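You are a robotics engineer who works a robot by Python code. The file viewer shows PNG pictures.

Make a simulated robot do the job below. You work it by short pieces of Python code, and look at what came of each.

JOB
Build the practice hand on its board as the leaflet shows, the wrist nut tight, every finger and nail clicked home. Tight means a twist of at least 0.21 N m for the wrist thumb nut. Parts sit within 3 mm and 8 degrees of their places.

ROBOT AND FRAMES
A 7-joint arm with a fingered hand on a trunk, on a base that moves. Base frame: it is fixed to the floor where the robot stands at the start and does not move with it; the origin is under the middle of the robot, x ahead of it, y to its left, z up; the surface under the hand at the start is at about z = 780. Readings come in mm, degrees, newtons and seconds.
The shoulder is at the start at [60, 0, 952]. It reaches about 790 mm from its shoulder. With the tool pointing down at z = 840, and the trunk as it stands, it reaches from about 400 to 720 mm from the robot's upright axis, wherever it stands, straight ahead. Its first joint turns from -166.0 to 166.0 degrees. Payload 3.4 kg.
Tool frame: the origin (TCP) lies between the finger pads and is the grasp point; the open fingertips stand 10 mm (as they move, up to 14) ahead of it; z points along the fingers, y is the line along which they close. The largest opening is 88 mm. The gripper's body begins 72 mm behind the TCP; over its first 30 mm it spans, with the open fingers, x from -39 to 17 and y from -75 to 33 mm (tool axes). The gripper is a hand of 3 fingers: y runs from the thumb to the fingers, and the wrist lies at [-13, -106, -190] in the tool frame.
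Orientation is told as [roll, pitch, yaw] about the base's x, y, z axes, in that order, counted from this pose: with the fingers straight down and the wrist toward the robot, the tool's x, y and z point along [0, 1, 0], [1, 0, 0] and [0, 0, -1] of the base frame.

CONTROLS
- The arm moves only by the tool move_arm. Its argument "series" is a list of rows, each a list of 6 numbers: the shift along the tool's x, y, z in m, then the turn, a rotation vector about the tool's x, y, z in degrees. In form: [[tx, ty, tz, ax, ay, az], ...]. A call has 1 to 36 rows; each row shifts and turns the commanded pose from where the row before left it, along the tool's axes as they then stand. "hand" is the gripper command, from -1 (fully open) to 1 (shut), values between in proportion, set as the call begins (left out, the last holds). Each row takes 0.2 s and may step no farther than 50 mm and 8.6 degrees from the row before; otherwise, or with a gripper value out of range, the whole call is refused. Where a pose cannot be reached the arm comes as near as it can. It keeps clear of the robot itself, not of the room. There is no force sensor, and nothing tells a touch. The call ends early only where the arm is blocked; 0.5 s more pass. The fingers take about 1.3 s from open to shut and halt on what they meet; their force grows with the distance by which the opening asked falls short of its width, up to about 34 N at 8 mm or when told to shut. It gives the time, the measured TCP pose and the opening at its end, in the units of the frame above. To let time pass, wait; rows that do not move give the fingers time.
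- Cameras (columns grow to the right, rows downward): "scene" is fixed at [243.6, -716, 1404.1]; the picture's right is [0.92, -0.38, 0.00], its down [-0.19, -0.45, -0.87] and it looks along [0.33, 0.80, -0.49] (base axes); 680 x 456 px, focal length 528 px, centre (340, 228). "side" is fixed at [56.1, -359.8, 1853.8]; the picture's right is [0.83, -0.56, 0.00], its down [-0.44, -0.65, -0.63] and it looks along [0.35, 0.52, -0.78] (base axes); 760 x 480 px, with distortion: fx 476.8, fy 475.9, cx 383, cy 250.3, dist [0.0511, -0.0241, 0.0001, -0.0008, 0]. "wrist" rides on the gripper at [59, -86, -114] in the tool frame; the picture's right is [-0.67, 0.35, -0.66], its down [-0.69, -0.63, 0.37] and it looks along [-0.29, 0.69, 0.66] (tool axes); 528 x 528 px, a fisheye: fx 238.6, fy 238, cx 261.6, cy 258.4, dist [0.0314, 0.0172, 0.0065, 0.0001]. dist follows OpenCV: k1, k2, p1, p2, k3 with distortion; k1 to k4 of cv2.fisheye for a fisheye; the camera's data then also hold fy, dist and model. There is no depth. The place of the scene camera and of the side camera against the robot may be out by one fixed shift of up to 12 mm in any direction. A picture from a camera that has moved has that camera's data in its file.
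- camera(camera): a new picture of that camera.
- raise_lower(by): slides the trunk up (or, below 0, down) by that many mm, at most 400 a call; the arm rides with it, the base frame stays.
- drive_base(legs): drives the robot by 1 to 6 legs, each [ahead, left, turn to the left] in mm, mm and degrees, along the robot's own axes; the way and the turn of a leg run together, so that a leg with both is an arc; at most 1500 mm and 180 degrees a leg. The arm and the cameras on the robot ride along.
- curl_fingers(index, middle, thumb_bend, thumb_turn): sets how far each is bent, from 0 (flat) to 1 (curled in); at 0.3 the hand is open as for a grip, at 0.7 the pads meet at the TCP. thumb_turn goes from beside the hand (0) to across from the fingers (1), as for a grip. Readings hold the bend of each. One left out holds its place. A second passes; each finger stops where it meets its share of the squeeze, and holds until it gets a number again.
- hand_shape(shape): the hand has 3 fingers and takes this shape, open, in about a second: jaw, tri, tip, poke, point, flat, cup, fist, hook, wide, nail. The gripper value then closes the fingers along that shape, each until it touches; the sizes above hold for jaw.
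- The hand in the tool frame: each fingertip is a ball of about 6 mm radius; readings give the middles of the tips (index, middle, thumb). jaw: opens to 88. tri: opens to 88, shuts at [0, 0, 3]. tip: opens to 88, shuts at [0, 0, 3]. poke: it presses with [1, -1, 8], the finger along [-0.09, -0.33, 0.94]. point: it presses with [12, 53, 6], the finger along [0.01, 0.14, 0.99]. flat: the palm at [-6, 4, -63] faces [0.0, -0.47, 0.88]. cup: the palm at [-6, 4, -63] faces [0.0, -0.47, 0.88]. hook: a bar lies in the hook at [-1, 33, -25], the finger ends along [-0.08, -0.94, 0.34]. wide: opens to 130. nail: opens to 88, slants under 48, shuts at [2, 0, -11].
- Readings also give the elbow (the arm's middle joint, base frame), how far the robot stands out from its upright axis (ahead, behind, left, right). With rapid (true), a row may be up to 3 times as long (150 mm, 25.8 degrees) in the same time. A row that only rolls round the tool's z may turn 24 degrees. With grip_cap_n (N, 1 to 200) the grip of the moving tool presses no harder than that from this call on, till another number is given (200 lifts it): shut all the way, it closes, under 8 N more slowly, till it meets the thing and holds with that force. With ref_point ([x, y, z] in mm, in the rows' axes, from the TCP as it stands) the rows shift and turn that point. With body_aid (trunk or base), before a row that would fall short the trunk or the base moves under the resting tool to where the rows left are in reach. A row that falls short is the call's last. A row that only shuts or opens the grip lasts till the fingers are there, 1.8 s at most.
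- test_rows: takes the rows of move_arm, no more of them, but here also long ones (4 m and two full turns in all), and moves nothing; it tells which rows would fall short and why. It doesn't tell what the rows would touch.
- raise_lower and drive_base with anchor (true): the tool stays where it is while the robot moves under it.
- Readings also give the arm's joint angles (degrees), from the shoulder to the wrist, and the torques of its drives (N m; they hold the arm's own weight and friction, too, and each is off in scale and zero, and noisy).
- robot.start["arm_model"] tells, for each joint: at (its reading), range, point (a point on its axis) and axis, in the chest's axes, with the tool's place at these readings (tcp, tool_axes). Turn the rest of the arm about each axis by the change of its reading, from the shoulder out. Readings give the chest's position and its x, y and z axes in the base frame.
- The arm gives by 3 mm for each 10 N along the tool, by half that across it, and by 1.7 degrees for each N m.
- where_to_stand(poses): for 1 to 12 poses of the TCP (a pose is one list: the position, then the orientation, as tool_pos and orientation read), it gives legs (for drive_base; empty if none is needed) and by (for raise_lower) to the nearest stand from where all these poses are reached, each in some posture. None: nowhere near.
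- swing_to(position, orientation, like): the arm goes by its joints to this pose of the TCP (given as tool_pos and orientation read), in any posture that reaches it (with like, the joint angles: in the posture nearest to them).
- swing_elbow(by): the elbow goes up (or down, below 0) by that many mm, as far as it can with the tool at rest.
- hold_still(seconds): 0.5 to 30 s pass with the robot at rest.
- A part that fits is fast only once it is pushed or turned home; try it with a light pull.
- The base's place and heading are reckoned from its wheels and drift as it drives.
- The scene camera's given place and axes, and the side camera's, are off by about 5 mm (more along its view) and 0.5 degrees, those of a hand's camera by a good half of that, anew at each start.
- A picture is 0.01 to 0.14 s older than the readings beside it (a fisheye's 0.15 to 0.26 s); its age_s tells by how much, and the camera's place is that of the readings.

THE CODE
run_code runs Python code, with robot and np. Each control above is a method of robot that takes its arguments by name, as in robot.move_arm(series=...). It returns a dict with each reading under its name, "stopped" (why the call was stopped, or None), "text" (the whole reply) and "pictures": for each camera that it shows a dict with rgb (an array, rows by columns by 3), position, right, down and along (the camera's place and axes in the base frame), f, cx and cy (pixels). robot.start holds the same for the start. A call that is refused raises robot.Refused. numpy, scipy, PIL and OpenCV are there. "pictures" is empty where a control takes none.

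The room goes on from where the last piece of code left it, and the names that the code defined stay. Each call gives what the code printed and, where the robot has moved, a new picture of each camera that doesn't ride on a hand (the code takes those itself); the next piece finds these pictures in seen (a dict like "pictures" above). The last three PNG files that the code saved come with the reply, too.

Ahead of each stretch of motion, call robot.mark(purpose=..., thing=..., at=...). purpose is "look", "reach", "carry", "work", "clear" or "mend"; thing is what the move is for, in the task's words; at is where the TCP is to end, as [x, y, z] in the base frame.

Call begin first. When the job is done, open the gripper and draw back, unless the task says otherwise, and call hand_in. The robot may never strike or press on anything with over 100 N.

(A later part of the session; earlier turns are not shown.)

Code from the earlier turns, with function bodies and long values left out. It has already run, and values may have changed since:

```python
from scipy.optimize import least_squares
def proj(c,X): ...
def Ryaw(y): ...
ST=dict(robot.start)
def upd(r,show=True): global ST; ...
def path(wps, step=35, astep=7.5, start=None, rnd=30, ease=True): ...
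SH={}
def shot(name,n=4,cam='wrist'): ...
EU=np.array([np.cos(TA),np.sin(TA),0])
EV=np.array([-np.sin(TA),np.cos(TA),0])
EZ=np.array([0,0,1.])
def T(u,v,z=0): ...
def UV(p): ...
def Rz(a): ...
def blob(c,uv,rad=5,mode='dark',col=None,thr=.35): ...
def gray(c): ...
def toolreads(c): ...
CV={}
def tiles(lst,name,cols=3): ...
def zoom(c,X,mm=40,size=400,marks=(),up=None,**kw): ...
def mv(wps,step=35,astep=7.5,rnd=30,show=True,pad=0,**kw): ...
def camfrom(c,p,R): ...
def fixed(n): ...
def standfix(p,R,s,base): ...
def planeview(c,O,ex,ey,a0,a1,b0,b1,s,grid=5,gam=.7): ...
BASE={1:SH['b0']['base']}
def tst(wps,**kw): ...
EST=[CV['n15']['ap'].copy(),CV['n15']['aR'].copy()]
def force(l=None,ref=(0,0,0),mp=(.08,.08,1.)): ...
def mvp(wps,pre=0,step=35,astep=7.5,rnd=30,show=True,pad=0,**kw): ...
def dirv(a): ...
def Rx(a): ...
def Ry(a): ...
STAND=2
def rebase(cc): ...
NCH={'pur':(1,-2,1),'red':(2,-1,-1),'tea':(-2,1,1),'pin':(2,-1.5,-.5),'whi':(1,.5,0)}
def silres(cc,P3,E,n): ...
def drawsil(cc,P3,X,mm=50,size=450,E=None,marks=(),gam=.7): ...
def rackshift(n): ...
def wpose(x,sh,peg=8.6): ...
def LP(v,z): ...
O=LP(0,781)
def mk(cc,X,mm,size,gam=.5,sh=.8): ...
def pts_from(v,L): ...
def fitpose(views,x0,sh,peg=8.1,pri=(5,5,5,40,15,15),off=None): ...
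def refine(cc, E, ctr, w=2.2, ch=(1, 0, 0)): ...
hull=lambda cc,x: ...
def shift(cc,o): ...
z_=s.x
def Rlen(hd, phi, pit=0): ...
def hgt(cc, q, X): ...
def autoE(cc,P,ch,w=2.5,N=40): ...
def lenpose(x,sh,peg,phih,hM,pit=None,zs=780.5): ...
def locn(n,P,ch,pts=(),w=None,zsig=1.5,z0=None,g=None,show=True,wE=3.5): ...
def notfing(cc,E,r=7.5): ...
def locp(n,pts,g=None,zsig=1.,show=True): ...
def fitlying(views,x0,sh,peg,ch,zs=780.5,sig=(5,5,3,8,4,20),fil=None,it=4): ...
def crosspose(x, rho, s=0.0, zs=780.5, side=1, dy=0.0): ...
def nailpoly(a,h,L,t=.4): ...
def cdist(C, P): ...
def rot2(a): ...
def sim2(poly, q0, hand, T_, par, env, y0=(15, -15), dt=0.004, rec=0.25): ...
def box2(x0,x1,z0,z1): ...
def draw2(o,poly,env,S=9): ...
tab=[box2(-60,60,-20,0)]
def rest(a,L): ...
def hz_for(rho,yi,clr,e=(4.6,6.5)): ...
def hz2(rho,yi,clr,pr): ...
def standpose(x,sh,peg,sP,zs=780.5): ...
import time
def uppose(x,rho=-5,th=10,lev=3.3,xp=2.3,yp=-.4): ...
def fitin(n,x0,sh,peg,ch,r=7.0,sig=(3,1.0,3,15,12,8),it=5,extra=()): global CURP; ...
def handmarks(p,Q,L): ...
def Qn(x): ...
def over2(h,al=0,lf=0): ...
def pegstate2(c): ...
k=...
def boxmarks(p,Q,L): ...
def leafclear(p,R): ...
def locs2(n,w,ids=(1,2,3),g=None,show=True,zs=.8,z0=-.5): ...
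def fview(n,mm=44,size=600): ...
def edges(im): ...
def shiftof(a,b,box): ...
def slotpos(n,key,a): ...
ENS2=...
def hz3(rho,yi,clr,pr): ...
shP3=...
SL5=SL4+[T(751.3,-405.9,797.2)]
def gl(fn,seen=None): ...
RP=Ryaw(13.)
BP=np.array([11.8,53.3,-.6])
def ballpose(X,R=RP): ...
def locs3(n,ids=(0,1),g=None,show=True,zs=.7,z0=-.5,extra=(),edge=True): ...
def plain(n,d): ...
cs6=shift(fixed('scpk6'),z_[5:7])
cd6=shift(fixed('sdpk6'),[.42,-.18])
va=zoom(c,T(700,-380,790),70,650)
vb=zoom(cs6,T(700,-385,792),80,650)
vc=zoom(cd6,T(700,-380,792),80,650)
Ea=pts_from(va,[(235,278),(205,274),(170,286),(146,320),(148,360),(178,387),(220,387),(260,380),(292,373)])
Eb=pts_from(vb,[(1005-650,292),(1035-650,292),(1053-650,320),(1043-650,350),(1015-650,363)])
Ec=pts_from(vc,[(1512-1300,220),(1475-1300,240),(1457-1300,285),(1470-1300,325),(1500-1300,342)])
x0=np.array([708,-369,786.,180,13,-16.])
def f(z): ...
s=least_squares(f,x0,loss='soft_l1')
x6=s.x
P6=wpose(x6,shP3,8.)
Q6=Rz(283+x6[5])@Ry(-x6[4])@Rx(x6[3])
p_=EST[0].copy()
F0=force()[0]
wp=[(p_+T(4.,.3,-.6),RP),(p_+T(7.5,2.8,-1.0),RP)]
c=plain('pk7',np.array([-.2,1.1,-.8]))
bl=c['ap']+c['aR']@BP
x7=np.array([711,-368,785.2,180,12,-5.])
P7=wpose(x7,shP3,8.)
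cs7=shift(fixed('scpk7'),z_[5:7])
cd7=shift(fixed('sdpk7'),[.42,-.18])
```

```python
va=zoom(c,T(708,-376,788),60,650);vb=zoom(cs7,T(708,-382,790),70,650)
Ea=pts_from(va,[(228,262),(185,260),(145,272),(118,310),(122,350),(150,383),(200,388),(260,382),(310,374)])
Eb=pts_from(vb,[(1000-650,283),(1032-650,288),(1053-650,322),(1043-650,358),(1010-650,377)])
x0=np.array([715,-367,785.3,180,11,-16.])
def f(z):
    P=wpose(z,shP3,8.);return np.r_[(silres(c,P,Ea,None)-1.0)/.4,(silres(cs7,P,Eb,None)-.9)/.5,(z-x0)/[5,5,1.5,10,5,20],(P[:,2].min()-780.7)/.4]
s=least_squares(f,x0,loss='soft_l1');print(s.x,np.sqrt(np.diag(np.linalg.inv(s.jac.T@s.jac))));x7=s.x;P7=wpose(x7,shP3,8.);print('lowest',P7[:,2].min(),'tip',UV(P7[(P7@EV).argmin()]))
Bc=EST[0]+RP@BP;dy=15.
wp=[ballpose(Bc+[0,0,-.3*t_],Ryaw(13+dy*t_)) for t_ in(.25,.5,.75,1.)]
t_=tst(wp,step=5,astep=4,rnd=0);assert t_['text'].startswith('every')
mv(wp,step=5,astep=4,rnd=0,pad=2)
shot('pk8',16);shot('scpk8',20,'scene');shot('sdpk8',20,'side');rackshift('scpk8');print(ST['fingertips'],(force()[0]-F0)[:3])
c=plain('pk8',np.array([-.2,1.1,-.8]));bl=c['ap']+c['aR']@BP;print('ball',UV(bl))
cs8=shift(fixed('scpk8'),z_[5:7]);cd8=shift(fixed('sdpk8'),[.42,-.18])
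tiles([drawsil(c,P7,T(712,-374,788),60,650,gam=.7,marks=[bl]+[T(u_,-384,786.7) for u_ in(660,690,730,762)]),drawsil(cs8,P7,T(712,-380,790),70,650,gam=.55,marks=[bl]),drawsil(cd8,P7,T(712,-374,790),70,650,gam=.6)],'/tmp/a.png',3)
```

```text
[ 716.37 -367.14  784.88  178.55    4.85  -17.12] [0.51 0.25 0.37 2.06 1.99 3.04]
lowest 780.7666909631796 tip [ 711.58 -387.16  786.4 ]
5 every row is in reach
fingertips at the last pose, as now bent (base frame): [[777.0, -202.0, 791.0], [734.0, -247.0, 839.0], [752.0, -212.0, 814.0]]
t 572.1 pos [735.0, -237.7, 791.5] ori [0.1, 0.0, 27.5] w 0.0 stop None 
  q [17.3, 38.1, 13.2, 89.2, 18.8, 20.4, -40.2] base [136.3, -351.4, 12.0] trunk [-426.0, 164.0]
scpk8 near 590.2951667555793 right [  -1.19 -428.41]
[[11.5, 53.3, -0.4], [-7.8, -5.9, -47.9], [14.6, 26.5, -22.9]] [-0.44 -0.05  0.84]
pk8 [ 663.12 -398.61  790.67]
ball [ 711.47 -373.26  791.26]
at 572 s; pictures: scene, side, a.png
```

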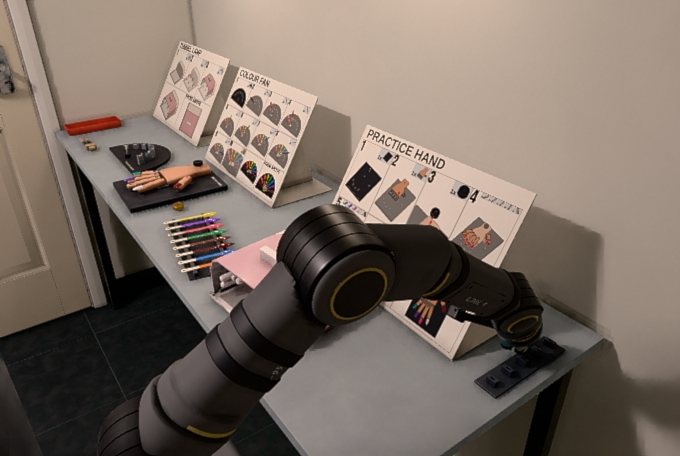

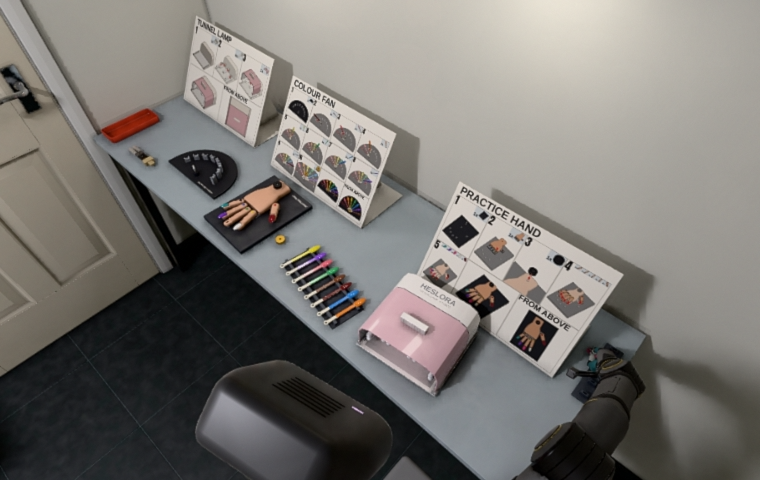

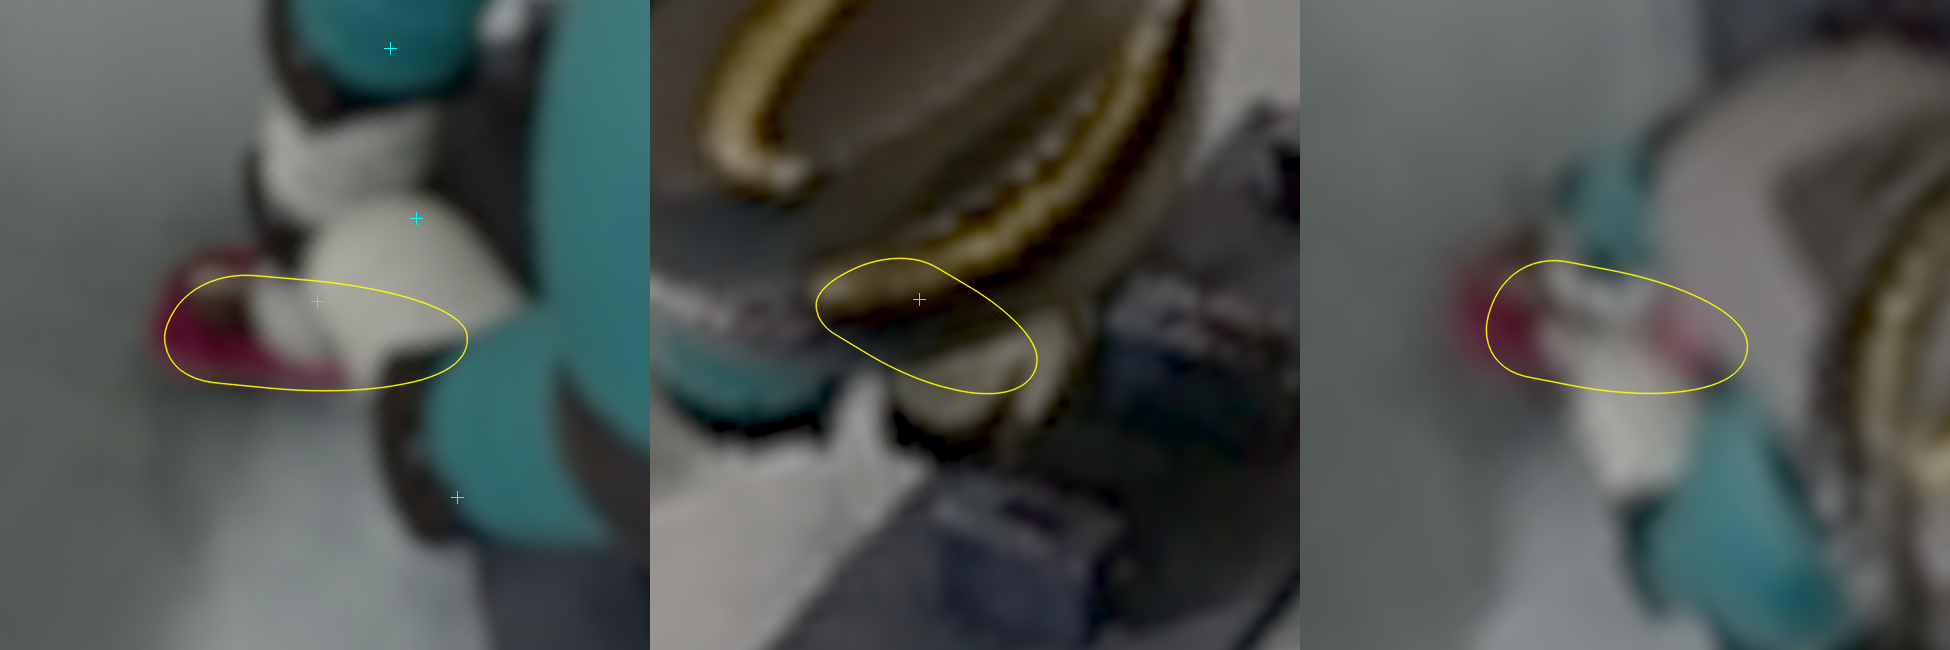

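```python
p_=EST[0].copy();R_=EST[1].copy()
RH=Ryaw(9.)@Rx(-4.)
pH=T(714,-379,820)
robot.mark(purpose='reach',thing='pink nail',at=[float(v_) for v_ in T(714,-378,778)])
rows=path([(p_+T(0,-.6,3),R_),(p_+T(0,-1,9),R_)],3,5,start=(p_,R_),rnd=0,ease=False)+path([(p_+T(4,0,24),R_),(pH,RH)],18,6,start=(p_+T(0,-1,9),R_),rnd=8)
print(len(rows),robot.test_rows(series=rows)['text'][:30],leafclear(pH,RH))
upd(robot.move_arm(series=rows));EST[0]=pH.copy();EST[1]=RH.copy()
upd(robot.hand_shape(shape='nail'));print(ST['fingertips'])
shot('pk9',20);shot('scpk9',20,'scene');shot('sdpk9',20,'side');rackshift('scpk9')
c=plain('pk9',np.array([-.2,1.1,-.8]))
cs9=shift(fixed('scpk9'),z_[5:7]);cd9=shift(fixed('sdpk9'),[.42,-.18])
tiles([drawsil(c,P7,T(700,-385,788),120,900,gam=.7,marks=SL5+[T(u_,-384,786.7) for u_ in(660,690,730,762)]),drawsil(cs9,P7,T(712,-380,790),80,900,gam=.55)],'/tmp/b.png',2)
```

```text
10 every row is in reach
fingerti [35.2 64.4  1.7]
t 574.9 pos [778.7, -207.3, 821.5] ori [0.0, -3.8, 8.5] w 0.0 stop None 
  q [-8.0, 40.5, -12.0, 80.1, 12.7, 19.6, -4.9] base [136.3, -351.4, 12.0] trunk [-426.0, 164.0]
t 575.8 pos [778.4, -207.4, 821.6] ori [0.1, -3.8, 8.4] w 82.9 stop None 
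  q [-8.0, 40.5, -12.0, 80.2, 12.7, 19.7, -4.9] base [136.3, -351.4, 12.0] trunk [-426.0, 164.0]
[[0.8, 47.6, 2.2], [-6.6, -4.9, -39.5], [0.2, -45.9, 2.8]]
scpk9 near 590.3141595732601 right [  11.21 -428.89]
pk9 [ 711.72 -378.2   820.88]
at 576 s; pictures: scene, side, b.png
```

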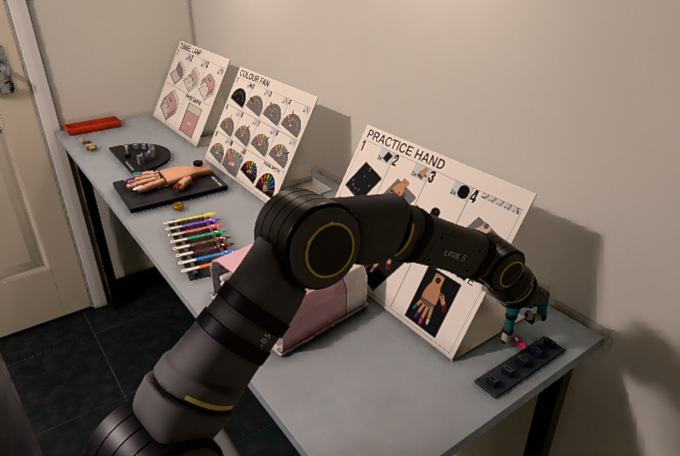

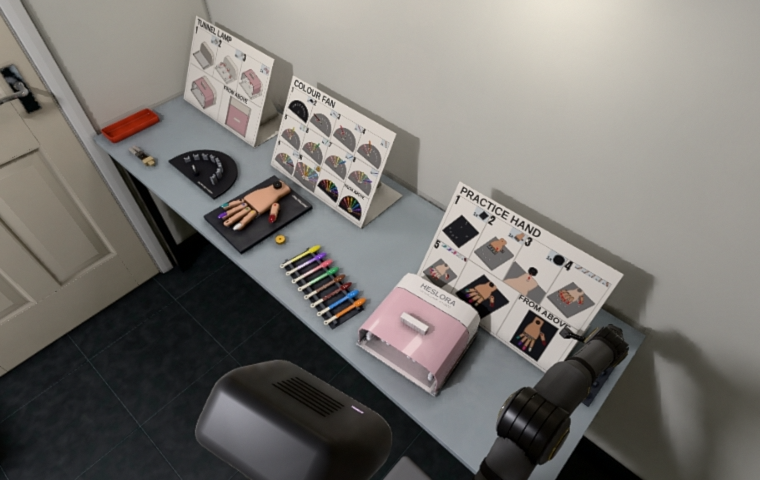

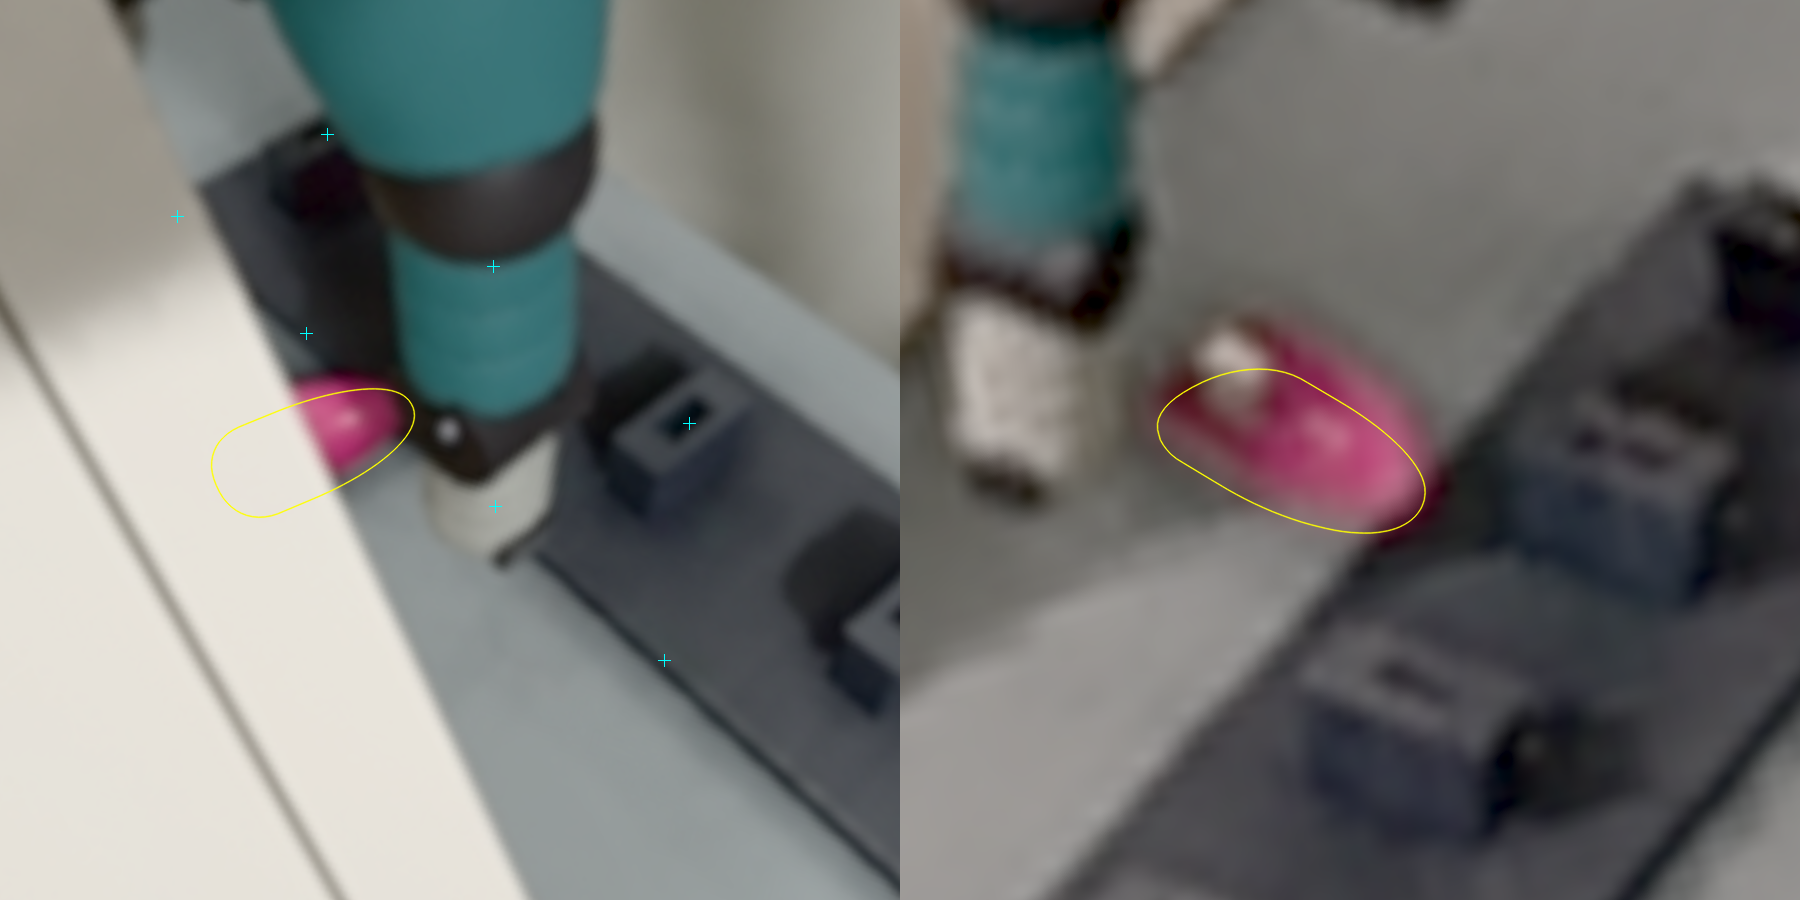

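```python
c=locs3('pk9',ids=(1,2),g=(c['ap'],c['aR']),edge=False,z0=-.7,zs=.5)
Es=autoE(cs9,P7+T(2.5,0,0),NCH['pin'],w=3.)
x9=x7.copy();x9[0]+=2.5
va=zoom(c,T(712,-380,787),40,800,gam=.7,sharp=.6)
tiles([va['im'],drawsil(cs9,wpose(x9,shP3,8.),T(715,-376,788),50,800,gam=.6,E=Es),drawsil(cd9,wpose(x9,shP3,8.),T(715,-376,788),80,800,gam=.6)],'/tmp/a.png',3)
```

```text
pk9 d [-1.18  1.32 -0.7   0.   -0.02 -0.02] res [[0.05, 0.01], [-0.05, -0.02]] 
  at uv [ 710.82 -377.76  820.98] [ 0.11 -3.81  9.42]
at 576 s; pictures: none, as the robot has not moved
```

View /tmp/a.png

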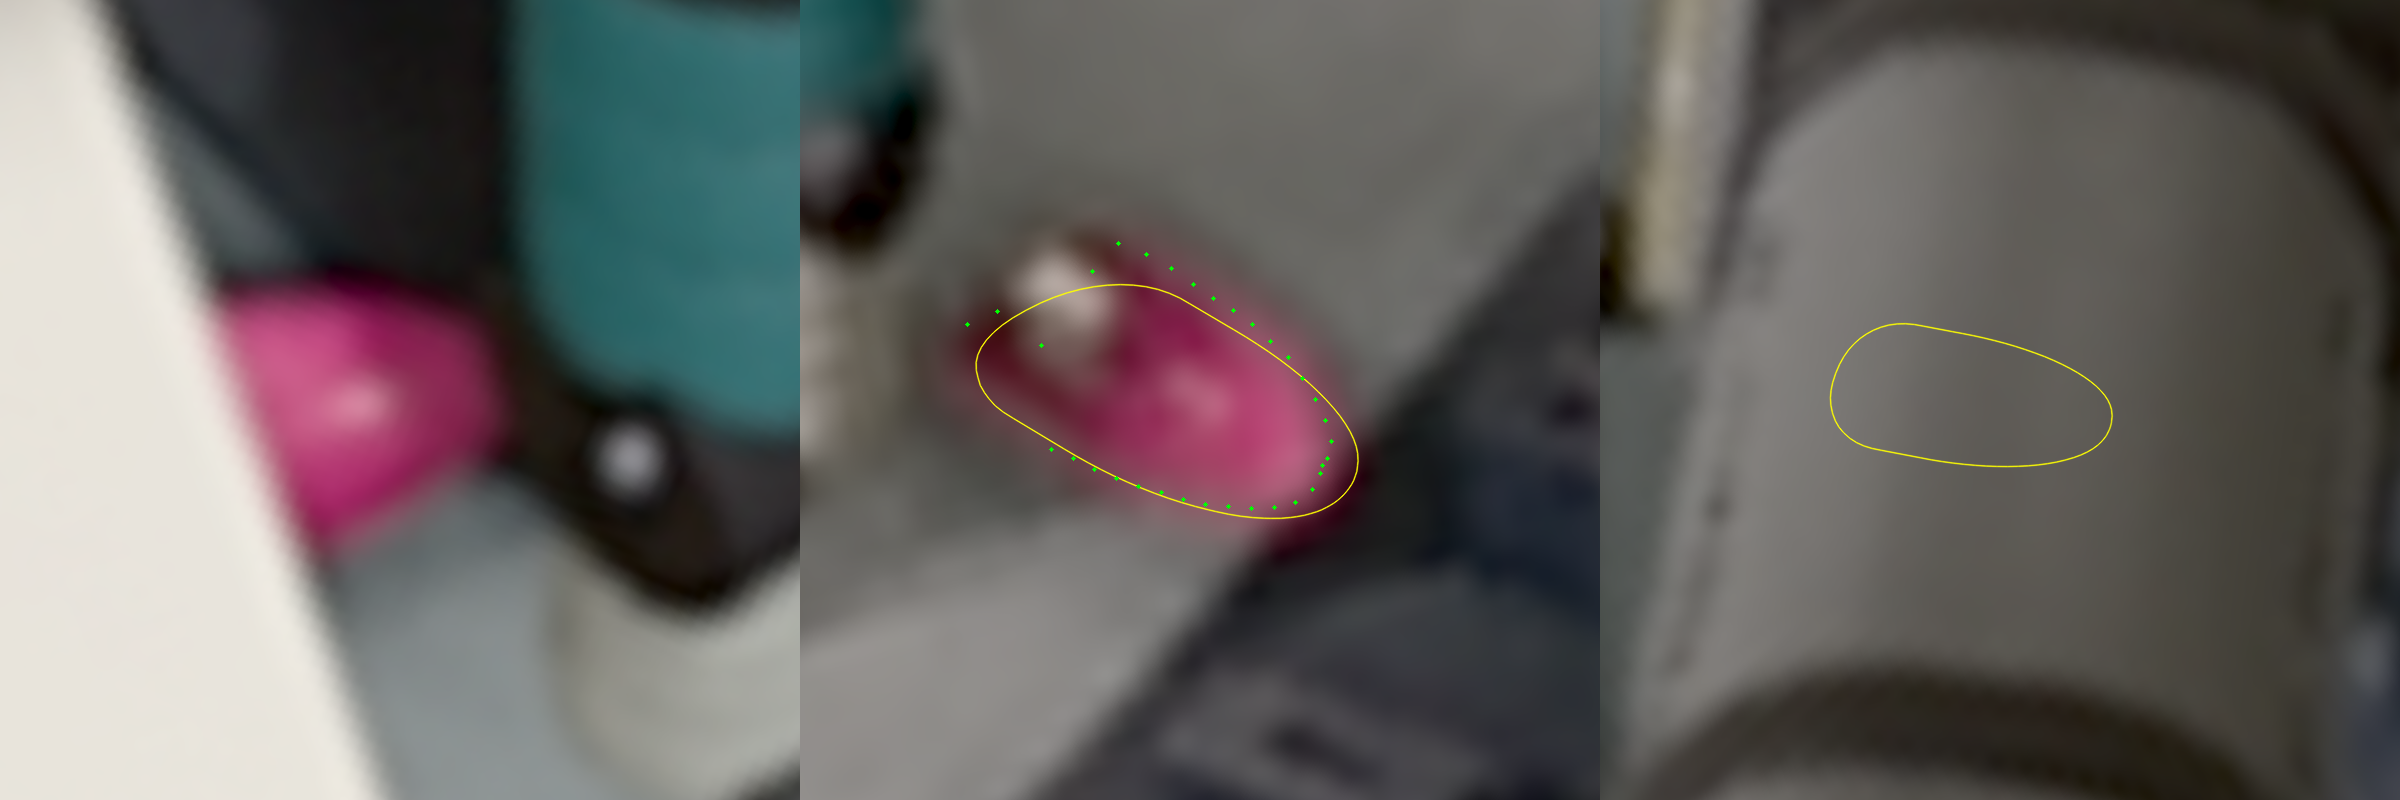

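```python
cs=fixed('scpk9');gray(cs)
O=np.array([blob(cs,proj(cs,X_)+[0,-.7],2.5,'dark',thr=.5)-proj(cs,X_) for X_ in SL5[:3]]);print(O,z_[5:7])
SOFF=O.mean(0);cs9=shift(fixed('scpk9'),SOFF)
Ea=pts_from(va,[(225,293),(300,280),(380,277),(450,298),(492,350),(505,410),(470,470),(400,518),(335,555)])
vb=zoom(shift(fixed('scpk9'),z_[5:7]),T(715,-376,788),50,800)
Eb=pts_from(vb,[(x_-800,y_) for x_,y_ in[(945,365),(965,310),(1120,228),(1190,250),(1260,305),(1325,385),(1365,470),(1345,525),(1290,555),(1200,532),(1100,490),(1010,440)]])
x0=np.array([717,-367,785.,180,6,-16.])
def f(z):
    P=wpose(z[:6],shP3,8.);return np.r_[(silres(c,P,Ea,None)-.9)/.4,(silres(cs9,P,Eb,None)-z[6])/.4,(z[:6]-x0)/[5,5,1.5,5,8,20],(P[:,2].min()-780.5)/.3]
s=least_squares(f,np.r_[x0,.9],loss='soft_l1');print(s.x,np.sqrt(np.diag(np.linalg.inv(s.jac.T@s.jac))));x9=s.x[:6];P9=wpose(x9,shP3,8.);print('tip',UV(P9[(P9@EV).argmin()]))
U9=np.array([UV(p_) for p_ in P9]);k=U9[:,1]<-384.;print('lowest over plate',U9[k,2].min() if k.any() else None)
tiles([drawsil(c,P9,T(712,-380,787),50,700,gam=.7,E=Ea,marks=[T(u_,-384,786.7) for u_ in(700,710,720,730)]),drawsil(cs9,P9,T(715,-380,788),70,700,gam=.6,E=Eb,marks=SL5+[T(u_,-384,786.7) for u_ in(690,700,710,720,730,740)])],'/tmp/b.png',2)
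```

```text
Traceback (most recent call last):
  File "code409", line 2, in <module>
    O=np.array([blob(cs,proj(cs,X_)+[0,-.7],2.5,'dark',thr=.5)-proj(cs,X_) for X_ in SL5[:3]]);print(O,z_[5:7])
                ~~~~^^^^^^^^^^^^^^^^^^^^^^^^^^^^^^^^^^^^^^^^^^
  File "code9", line 6, in blob
    p=im[y0:y0+n,x0:x0+n]; yy,xx=np.mgrid[y0:y0+n,x0:x0+n]; rr=np.hypot(xx-u,yy-v)
      ~~^^^^^^^^^^^^^^^^^
TypeError: slice indices must be integers or None or have an __index__ method
at 576 s; pictures: none, as the robot has not moved
```

```python
O=np.array([blob(cs,proj(cs,X_)+[0,-.7],2,'dark',thr=.5)-proj(cs,X_) for X_ in SL5[:3]]);print(O,z_[5:7])
SOFF=np.median(O,0);cs9=shift(fixed('scpk9'),SOFF)
Ea=pts_from(va,[(225,293),(300,280),(380,277),(450,298),(492,350),(505,410),(470,470),(400,518),(335,555)])
vb=zoom(shift(fixed('scpk9'),z_[5:7]),T(715,-376,788),50,800)
Eb=pts_from(vb,[(x_-800,y_) for x_,y_ in[(945,365),(965,310),(1120,228),(1190,250),(1260,305),(1325,385),(1365,470),(1345,525),(1290,555),(1200,532),(1100,490),(1010,440)]])
x0=np.array([717,-367,785.,180,6,-16.])
def f(z):
    P=wpose(z[:6],shP3,8.);return np.r_[(silres(c,P,Ea,None)-.9)/.4,(silres(cs9,P,Eb,None)-z[6])/.4,(z[:6]-x0)/[5,5,1.5,5,8,20],(P[:,2].min()-780.5)/.3]
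s=least_squares(f,np.r_[x0,.9],loss='soft_l1');print(s.x,np.sqrt(np.diag(np.linalg.inv(s.jac.T@s.jac))));x9=s.x[:6];P9=wpose(x9,shP3,8.);print('tip',UV(P9[(P9@EV).argmin()]))
U9=np.array([UV(p_) for p_ in P9]);k=U9[:,1]<-384.;print('lowest over plate',U9[k,2].min() if k.any() else None)
tiles([drawsil(c,P9,T(712,-380,787),50,700,gam=.7,E=Ea,marks=[T(u_,-384,786.7) for u_ in(700,710,720,730)]),drawsil(cs9,P9,T(715,-380,788),70,700,gam=.6,E=Eb,marks=SL5+[T(u_,-384,786.7) for u_ in(690,700,710,720,730,740)])],'/tmp/b.png',2)
```

```text
[[ 0.04 -0.36]
 [-0.21 -0.74]
 [-0.48 -1.34]] [-0.11  0.08]
[ 718.65 -366.73  784.66  186.8    -2.61  -13.95    0.67] [0.63 0.27 0.55 3.06 3.42 3.63 0.2 ]
tip [ 714.99 -387.02  783.89]
lowest over plate 781.4846120727015
at 576 s; pictures: b.png
```

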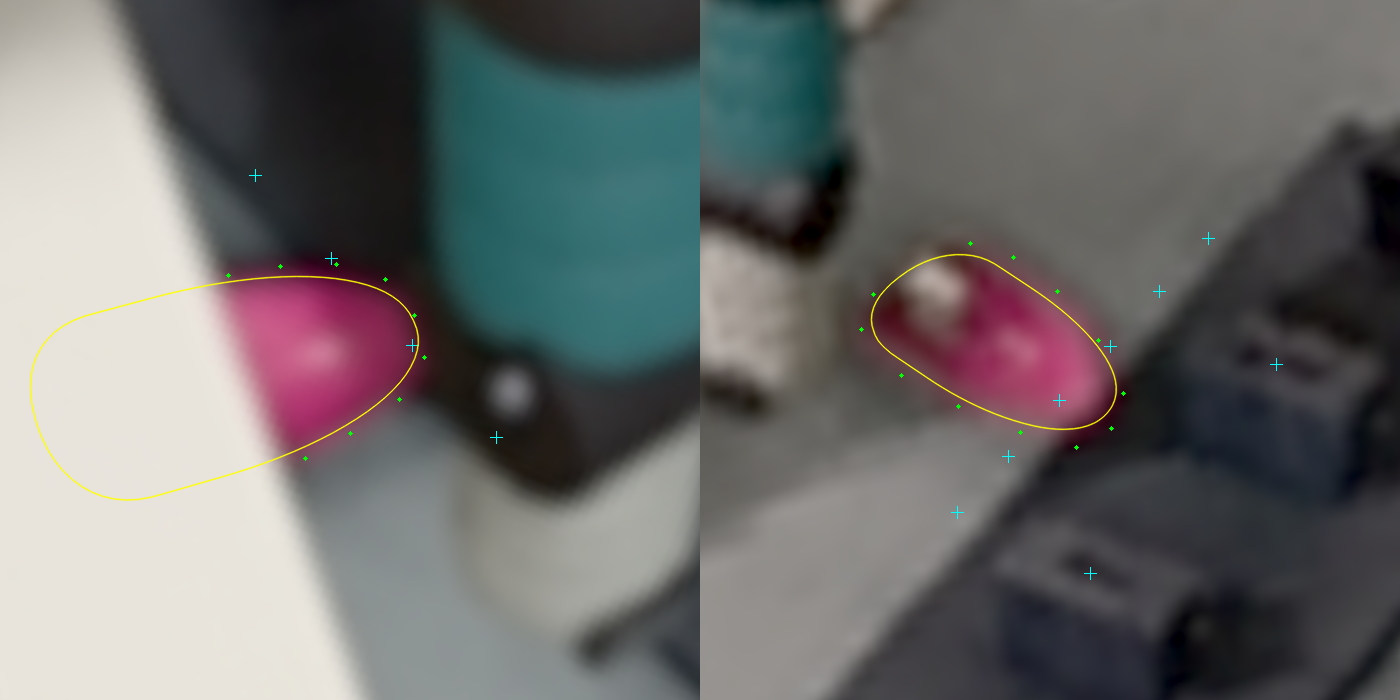

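```python
c1=CV['pk1'];c2=CV['pk2']
ims=[planeview(c1,T(637.1,-406,780.5),-EV,EZ,-15,15,-4,22,22,grid=2,gam=.55),planeview(c2,T(637.1,-406,780.5),-EV,EZ,-15,15,-4,22,22,grid=2,gam=.55),planeview(cs9,T(637.1,-406,780.5),-EV,EZ,-15,15,-4,22,22,grid=2,gam=.5)]
tiles(ims,'/tmp/a.png',3)
ims=[planeview(c,T(660,-385,780.5),EU,EV,-25,25,-12,8,14,grid=2,gam=.6),planeview(shift(fixed('scpk9'),O[1]),T(660,-385,780.5),EU,EV,-25,25,-12,8,14,grid=2,gam=.6),planeview(CV['w1'],T(690,-385,780.5),EU,EV,-25,25,-12,8,14,grid=2,gam=.6),planeview(shift(fixed('sdj13'),[.42,-.18]),T(660,-385,780.5),EU,EV,-25,25,-12,8,14,grid=2,gam=.6)]
tiles(ims,'/tmp/b.png',2)
print([np.round(UV(k_['position'])) for k_ in(c,cs9,CV['w1'],cd9)])
```

```text
[array([ 619., -314.,  933.]), array([  68., -758., 1400.]), array([ 664., -370.,  929.]), array([ -27., -367., 1851.])]
at 576 s; pictures: a.png, b.png
```

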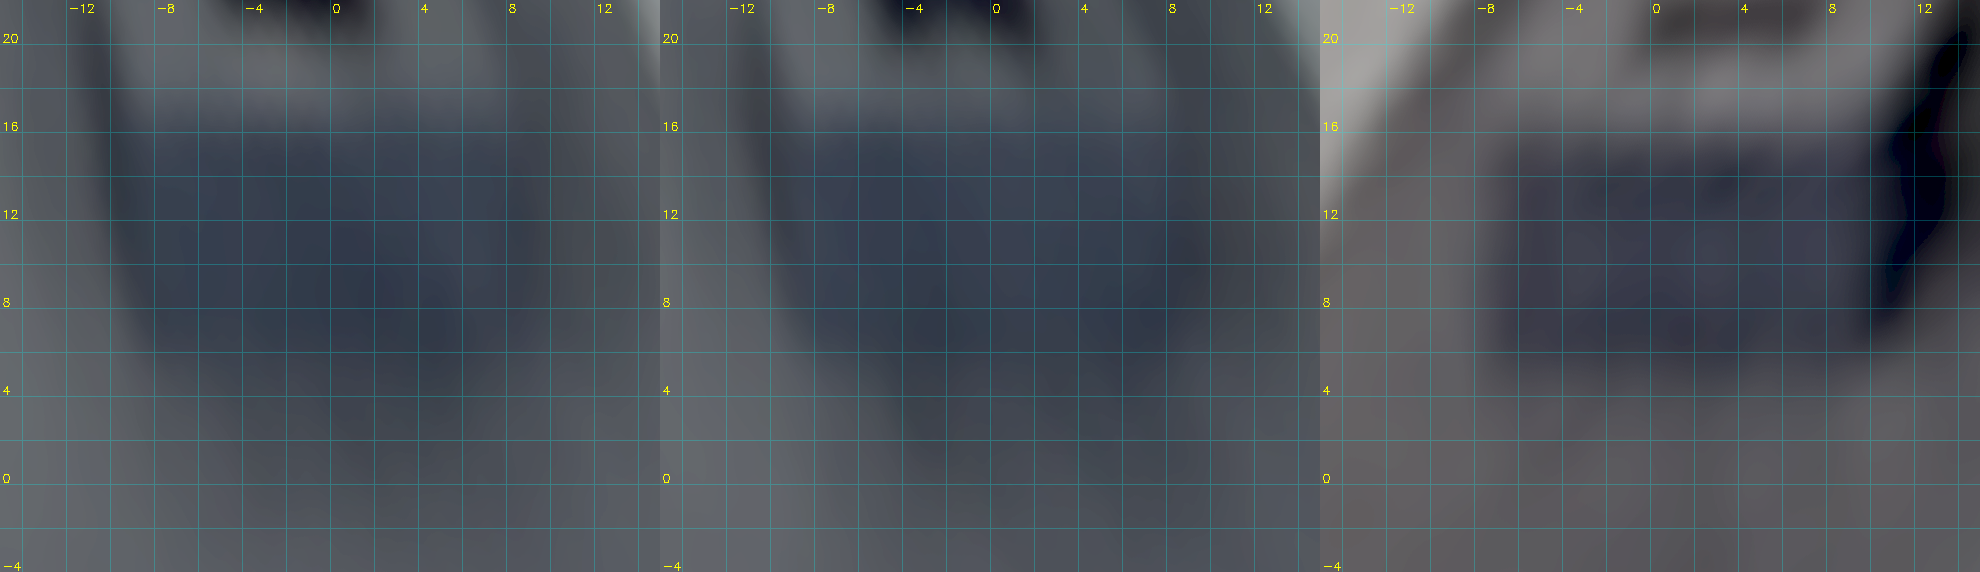

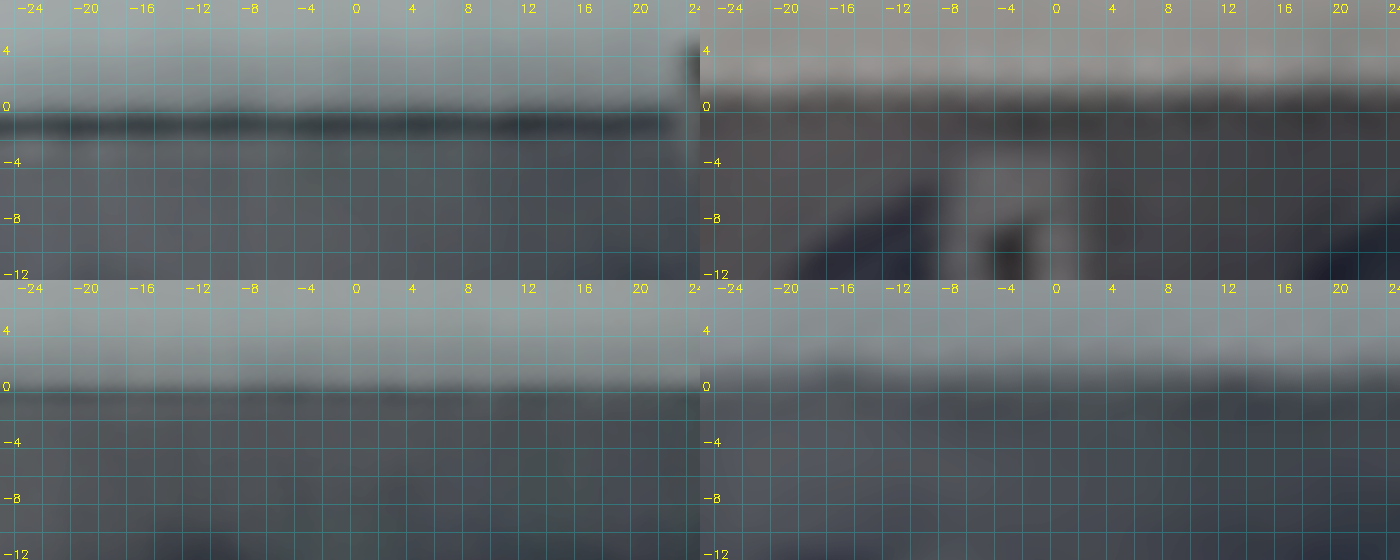

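```python
def shell(a,h,t=1.3,n=8,peg=0):
    Rr=(a*a+h*h)/(2*h);al=np.arcsin(min(a/Rr,1));ang=np.linspace(-al,al,n+1);o=[]
    pt=lambda r,q:[r*np.sin(q),h-Rr+r*np.cos(q)]
    for q0,q1 in zip(ang[:-1],ang[1:]):
        P=np.array([pt(Rr-t,q0),pt(Rr-t,q1),pt(Rr,q1),pt(Rr,(q0+q1)/2),pt(Rr,q0)]);o.append(P)
    if peg:o.append(np.array([[1.1,-peg],[1.1,h-.5],[-1.1,h-.5],[-1.1,-peg]]))
    return o
t0=time.time();OUT={}
for a_,h_ in((7.,3.9),(7.3,4.7)):
  pl=shell(a_,h_,n=6)
  for rho,clr in((-5,0.),(-5,.5)):
    res=[]
    for k_,pr in enumerate(ENS2):
        o=sim3(pl,[0,h_,np.pi],lambda t:(3*np.clip(t-.4,0,9),hz3(rho,14,clr,pr),rho,[8,0.]),3.0,pr,tab,y0=(14.5,-14.5),dt=.008,rec=.4);OUT[h_,clr,k_]=o
        res.append([(round(o[i][1][1]),round(180-np.degrees(o[i][1][2]))) for i in(3,-1)])
    print(a_,h_,rho,clr,str(res).replace('np.float64',''))
print(time.time()-t0)
tiles([draw2(OUT[h_,clr,k_][-1],shell(a_,h_,n=6),tab) for a_,h_ in((7.,3.9),(7.3,4.7)) for clr in(0.,.5) for k_ in range(5)],'/tmp/a.png',5)
```

```text
7.0 3.9 -5 0.0 [[(4, -12), (8, -89)], [(6, 49), (7, 84)], [(5, 42), (7, 97)], [(4, 20), (7, 79)], [(6, 40), (7, 96)]]
7.0 3.9 -5 0.5 [[(4, -3), (4, 5)], [(6, 48), (7, 83)], [(4, 14), (7, 97)], [(4, 11), (7, 77)], [(5, 31), (8, 96)]]
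7.3 4.7 -5 0.0 [[(5, 24), (7, 106)], [(7, 59), (7, 108)], [(7, 59), (7, 102)], [(5, 29), (7, 83)], [(6, 47), (8, 94)]]
7.3 4.7 -5 0.5 [[(5, -17), (9, -105)], [(7, 57), (8, 91)], [(8, 63), (8, 103)], [(5, 25), (8, 83)], [(7, 42), (8, 94)]]
38.116358041763306
at 576 s; pictures: a.png
```

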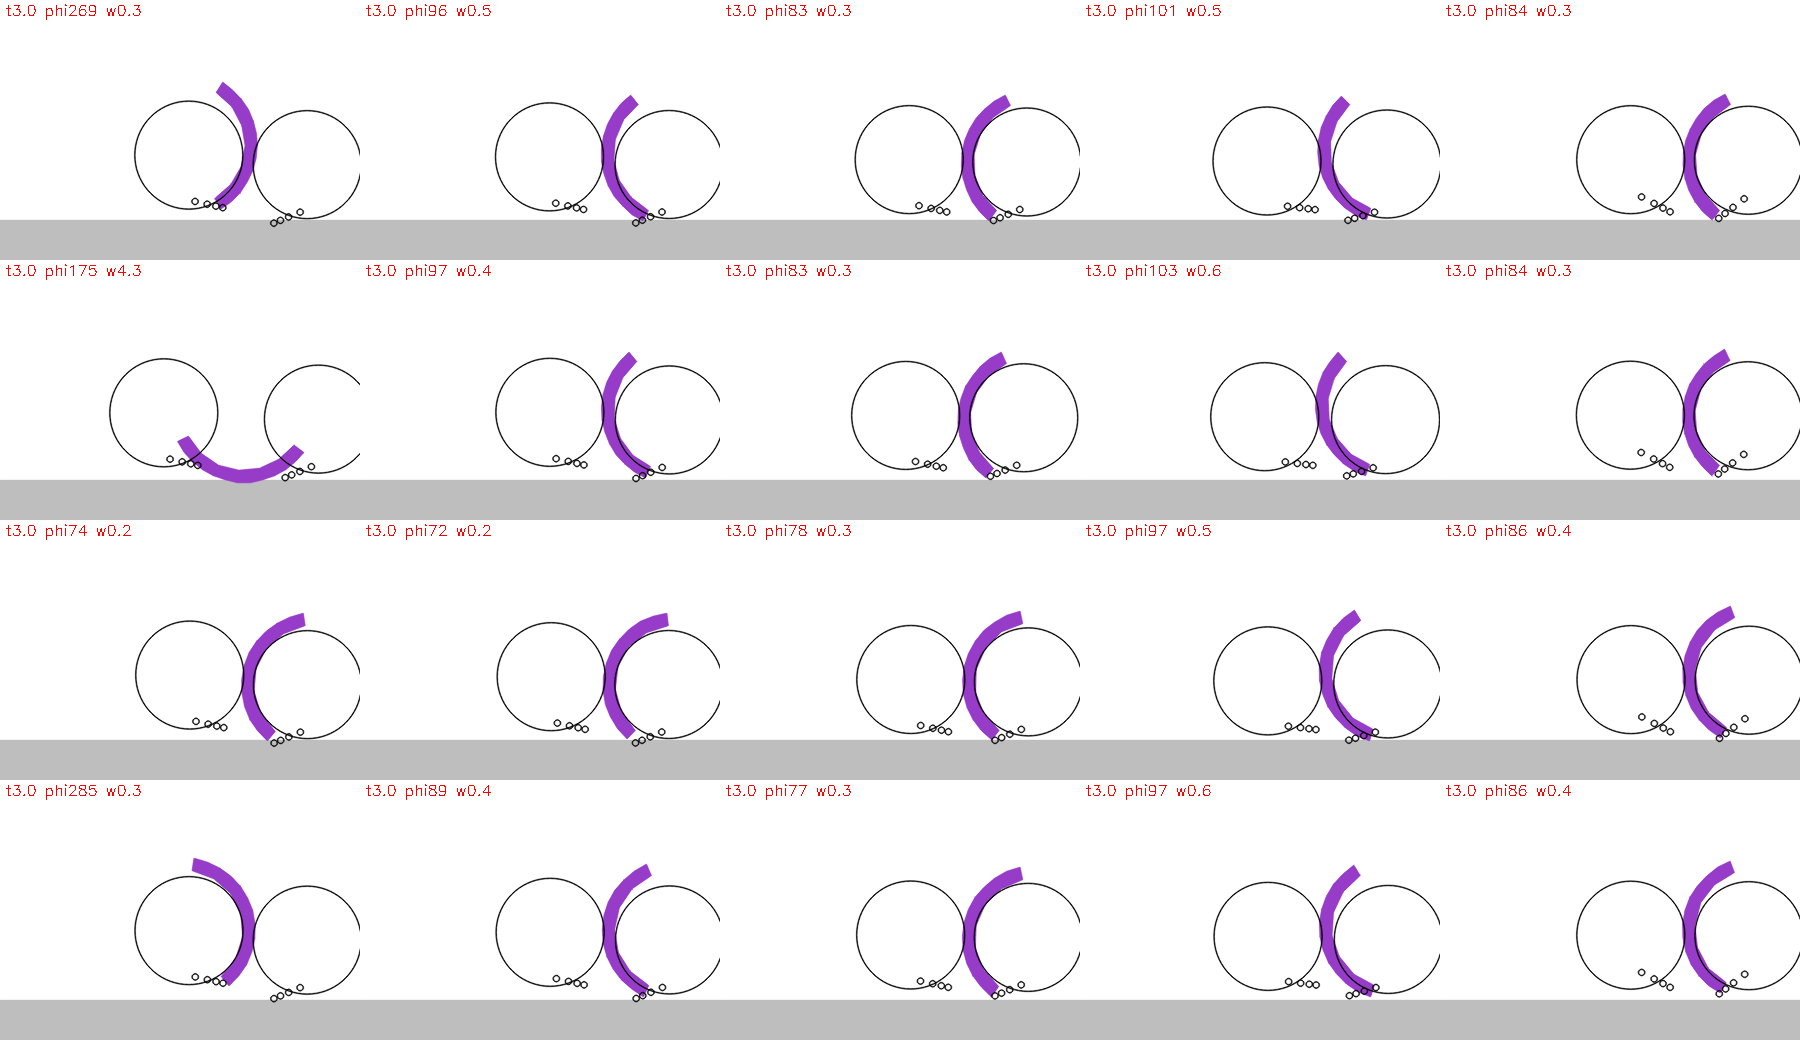

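```python
rebase(c)
RF=Ryaw(6.)@Rx(-5.5);Xc=T(*x9[:3])+9.3*dirv(283+x9[5]);pF=Xc-RF@np.array([2.5,-.5,-8.]);pF[2]=776.2
print(UV(pF),leafclear(pF,RF))
robot.mark(purpose='mend',thing='pink nail',at=[float(v_) for v_ in pF])
wp=[(pF+[0,0,30],RF),(pF+[0,0,9],RF)]
t_=tst(wp+[(pF,RF)],step=9,rnd=4);assert t_['text'].startswith('every')
mvp(wp,pre=1,step=7,rnd=4,pad=2,hand=.53,grip_cap_n=20)
shot('pk10',16);shot('scpk10',20,'scene');rackshift('scpk10');F0=force()[0];print(ST['fingertips'])
c=locs3('pk10',ids=(1,2),g=(EST[0].copy(),EST[1].copy()),edge=False,z0=-.7,zs=.5);print('tool',c['aR'].T@(pF+[0,0,9]-c['ap']))
tips=[c['ap']+c['aR']@np.array(ST['fingertips'][i]) for i in(0,2)]
tiles([drawsil(c,P9,T(700,-385,788),120,900,gam=.7,marks=SL5+tips),drawsil(shift(fixed('scpk10'),SOFF),P9,T(712,-380,795),90,900,gam=.55,marks=tips+SL5)],'/tmp/a.png',2)
```

```text
[ 717.36 -378.39  776.2 ] [ 8.5 41.4 -6.2]
7 every row is in reach
fingertips at the last pose, as now bent (base frame): [[833.0, -201.0, 780.0], [778.0, -214.0, 816.0], [739.0, -210.0, 770.0]]
t 579.3 pos [784.9, -207.9, 785.6] ori [0.0, -5.3, 5.3] w 20.9 stop None 
  q [-10.5, 45.4, -14.7, 80.3, 13.0, 13.6, -0.4] base [136.3, -351.4, 12.0] trunk [-426.0, 164.0]
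scpk10 near 590.3245243814188 right [   7.57 -428.43]
[[2.3, 15.9, -9.8], [-6.8, -3.9, -39.5], [0.4, -16.7, -11.9]]
pk10 d [-0.65  1.41 -0.41 -0.   -0.04 -0.05] res [[0.13, -0.04], [-0.18, 0.05]] 
  at uv [ 718.01 -379.01  785.49] [ 0.02 -5.34  6.27]
tool [ 0.53 -0.74  0.22]
at 579 s; pictures: scene, side, a.png
```

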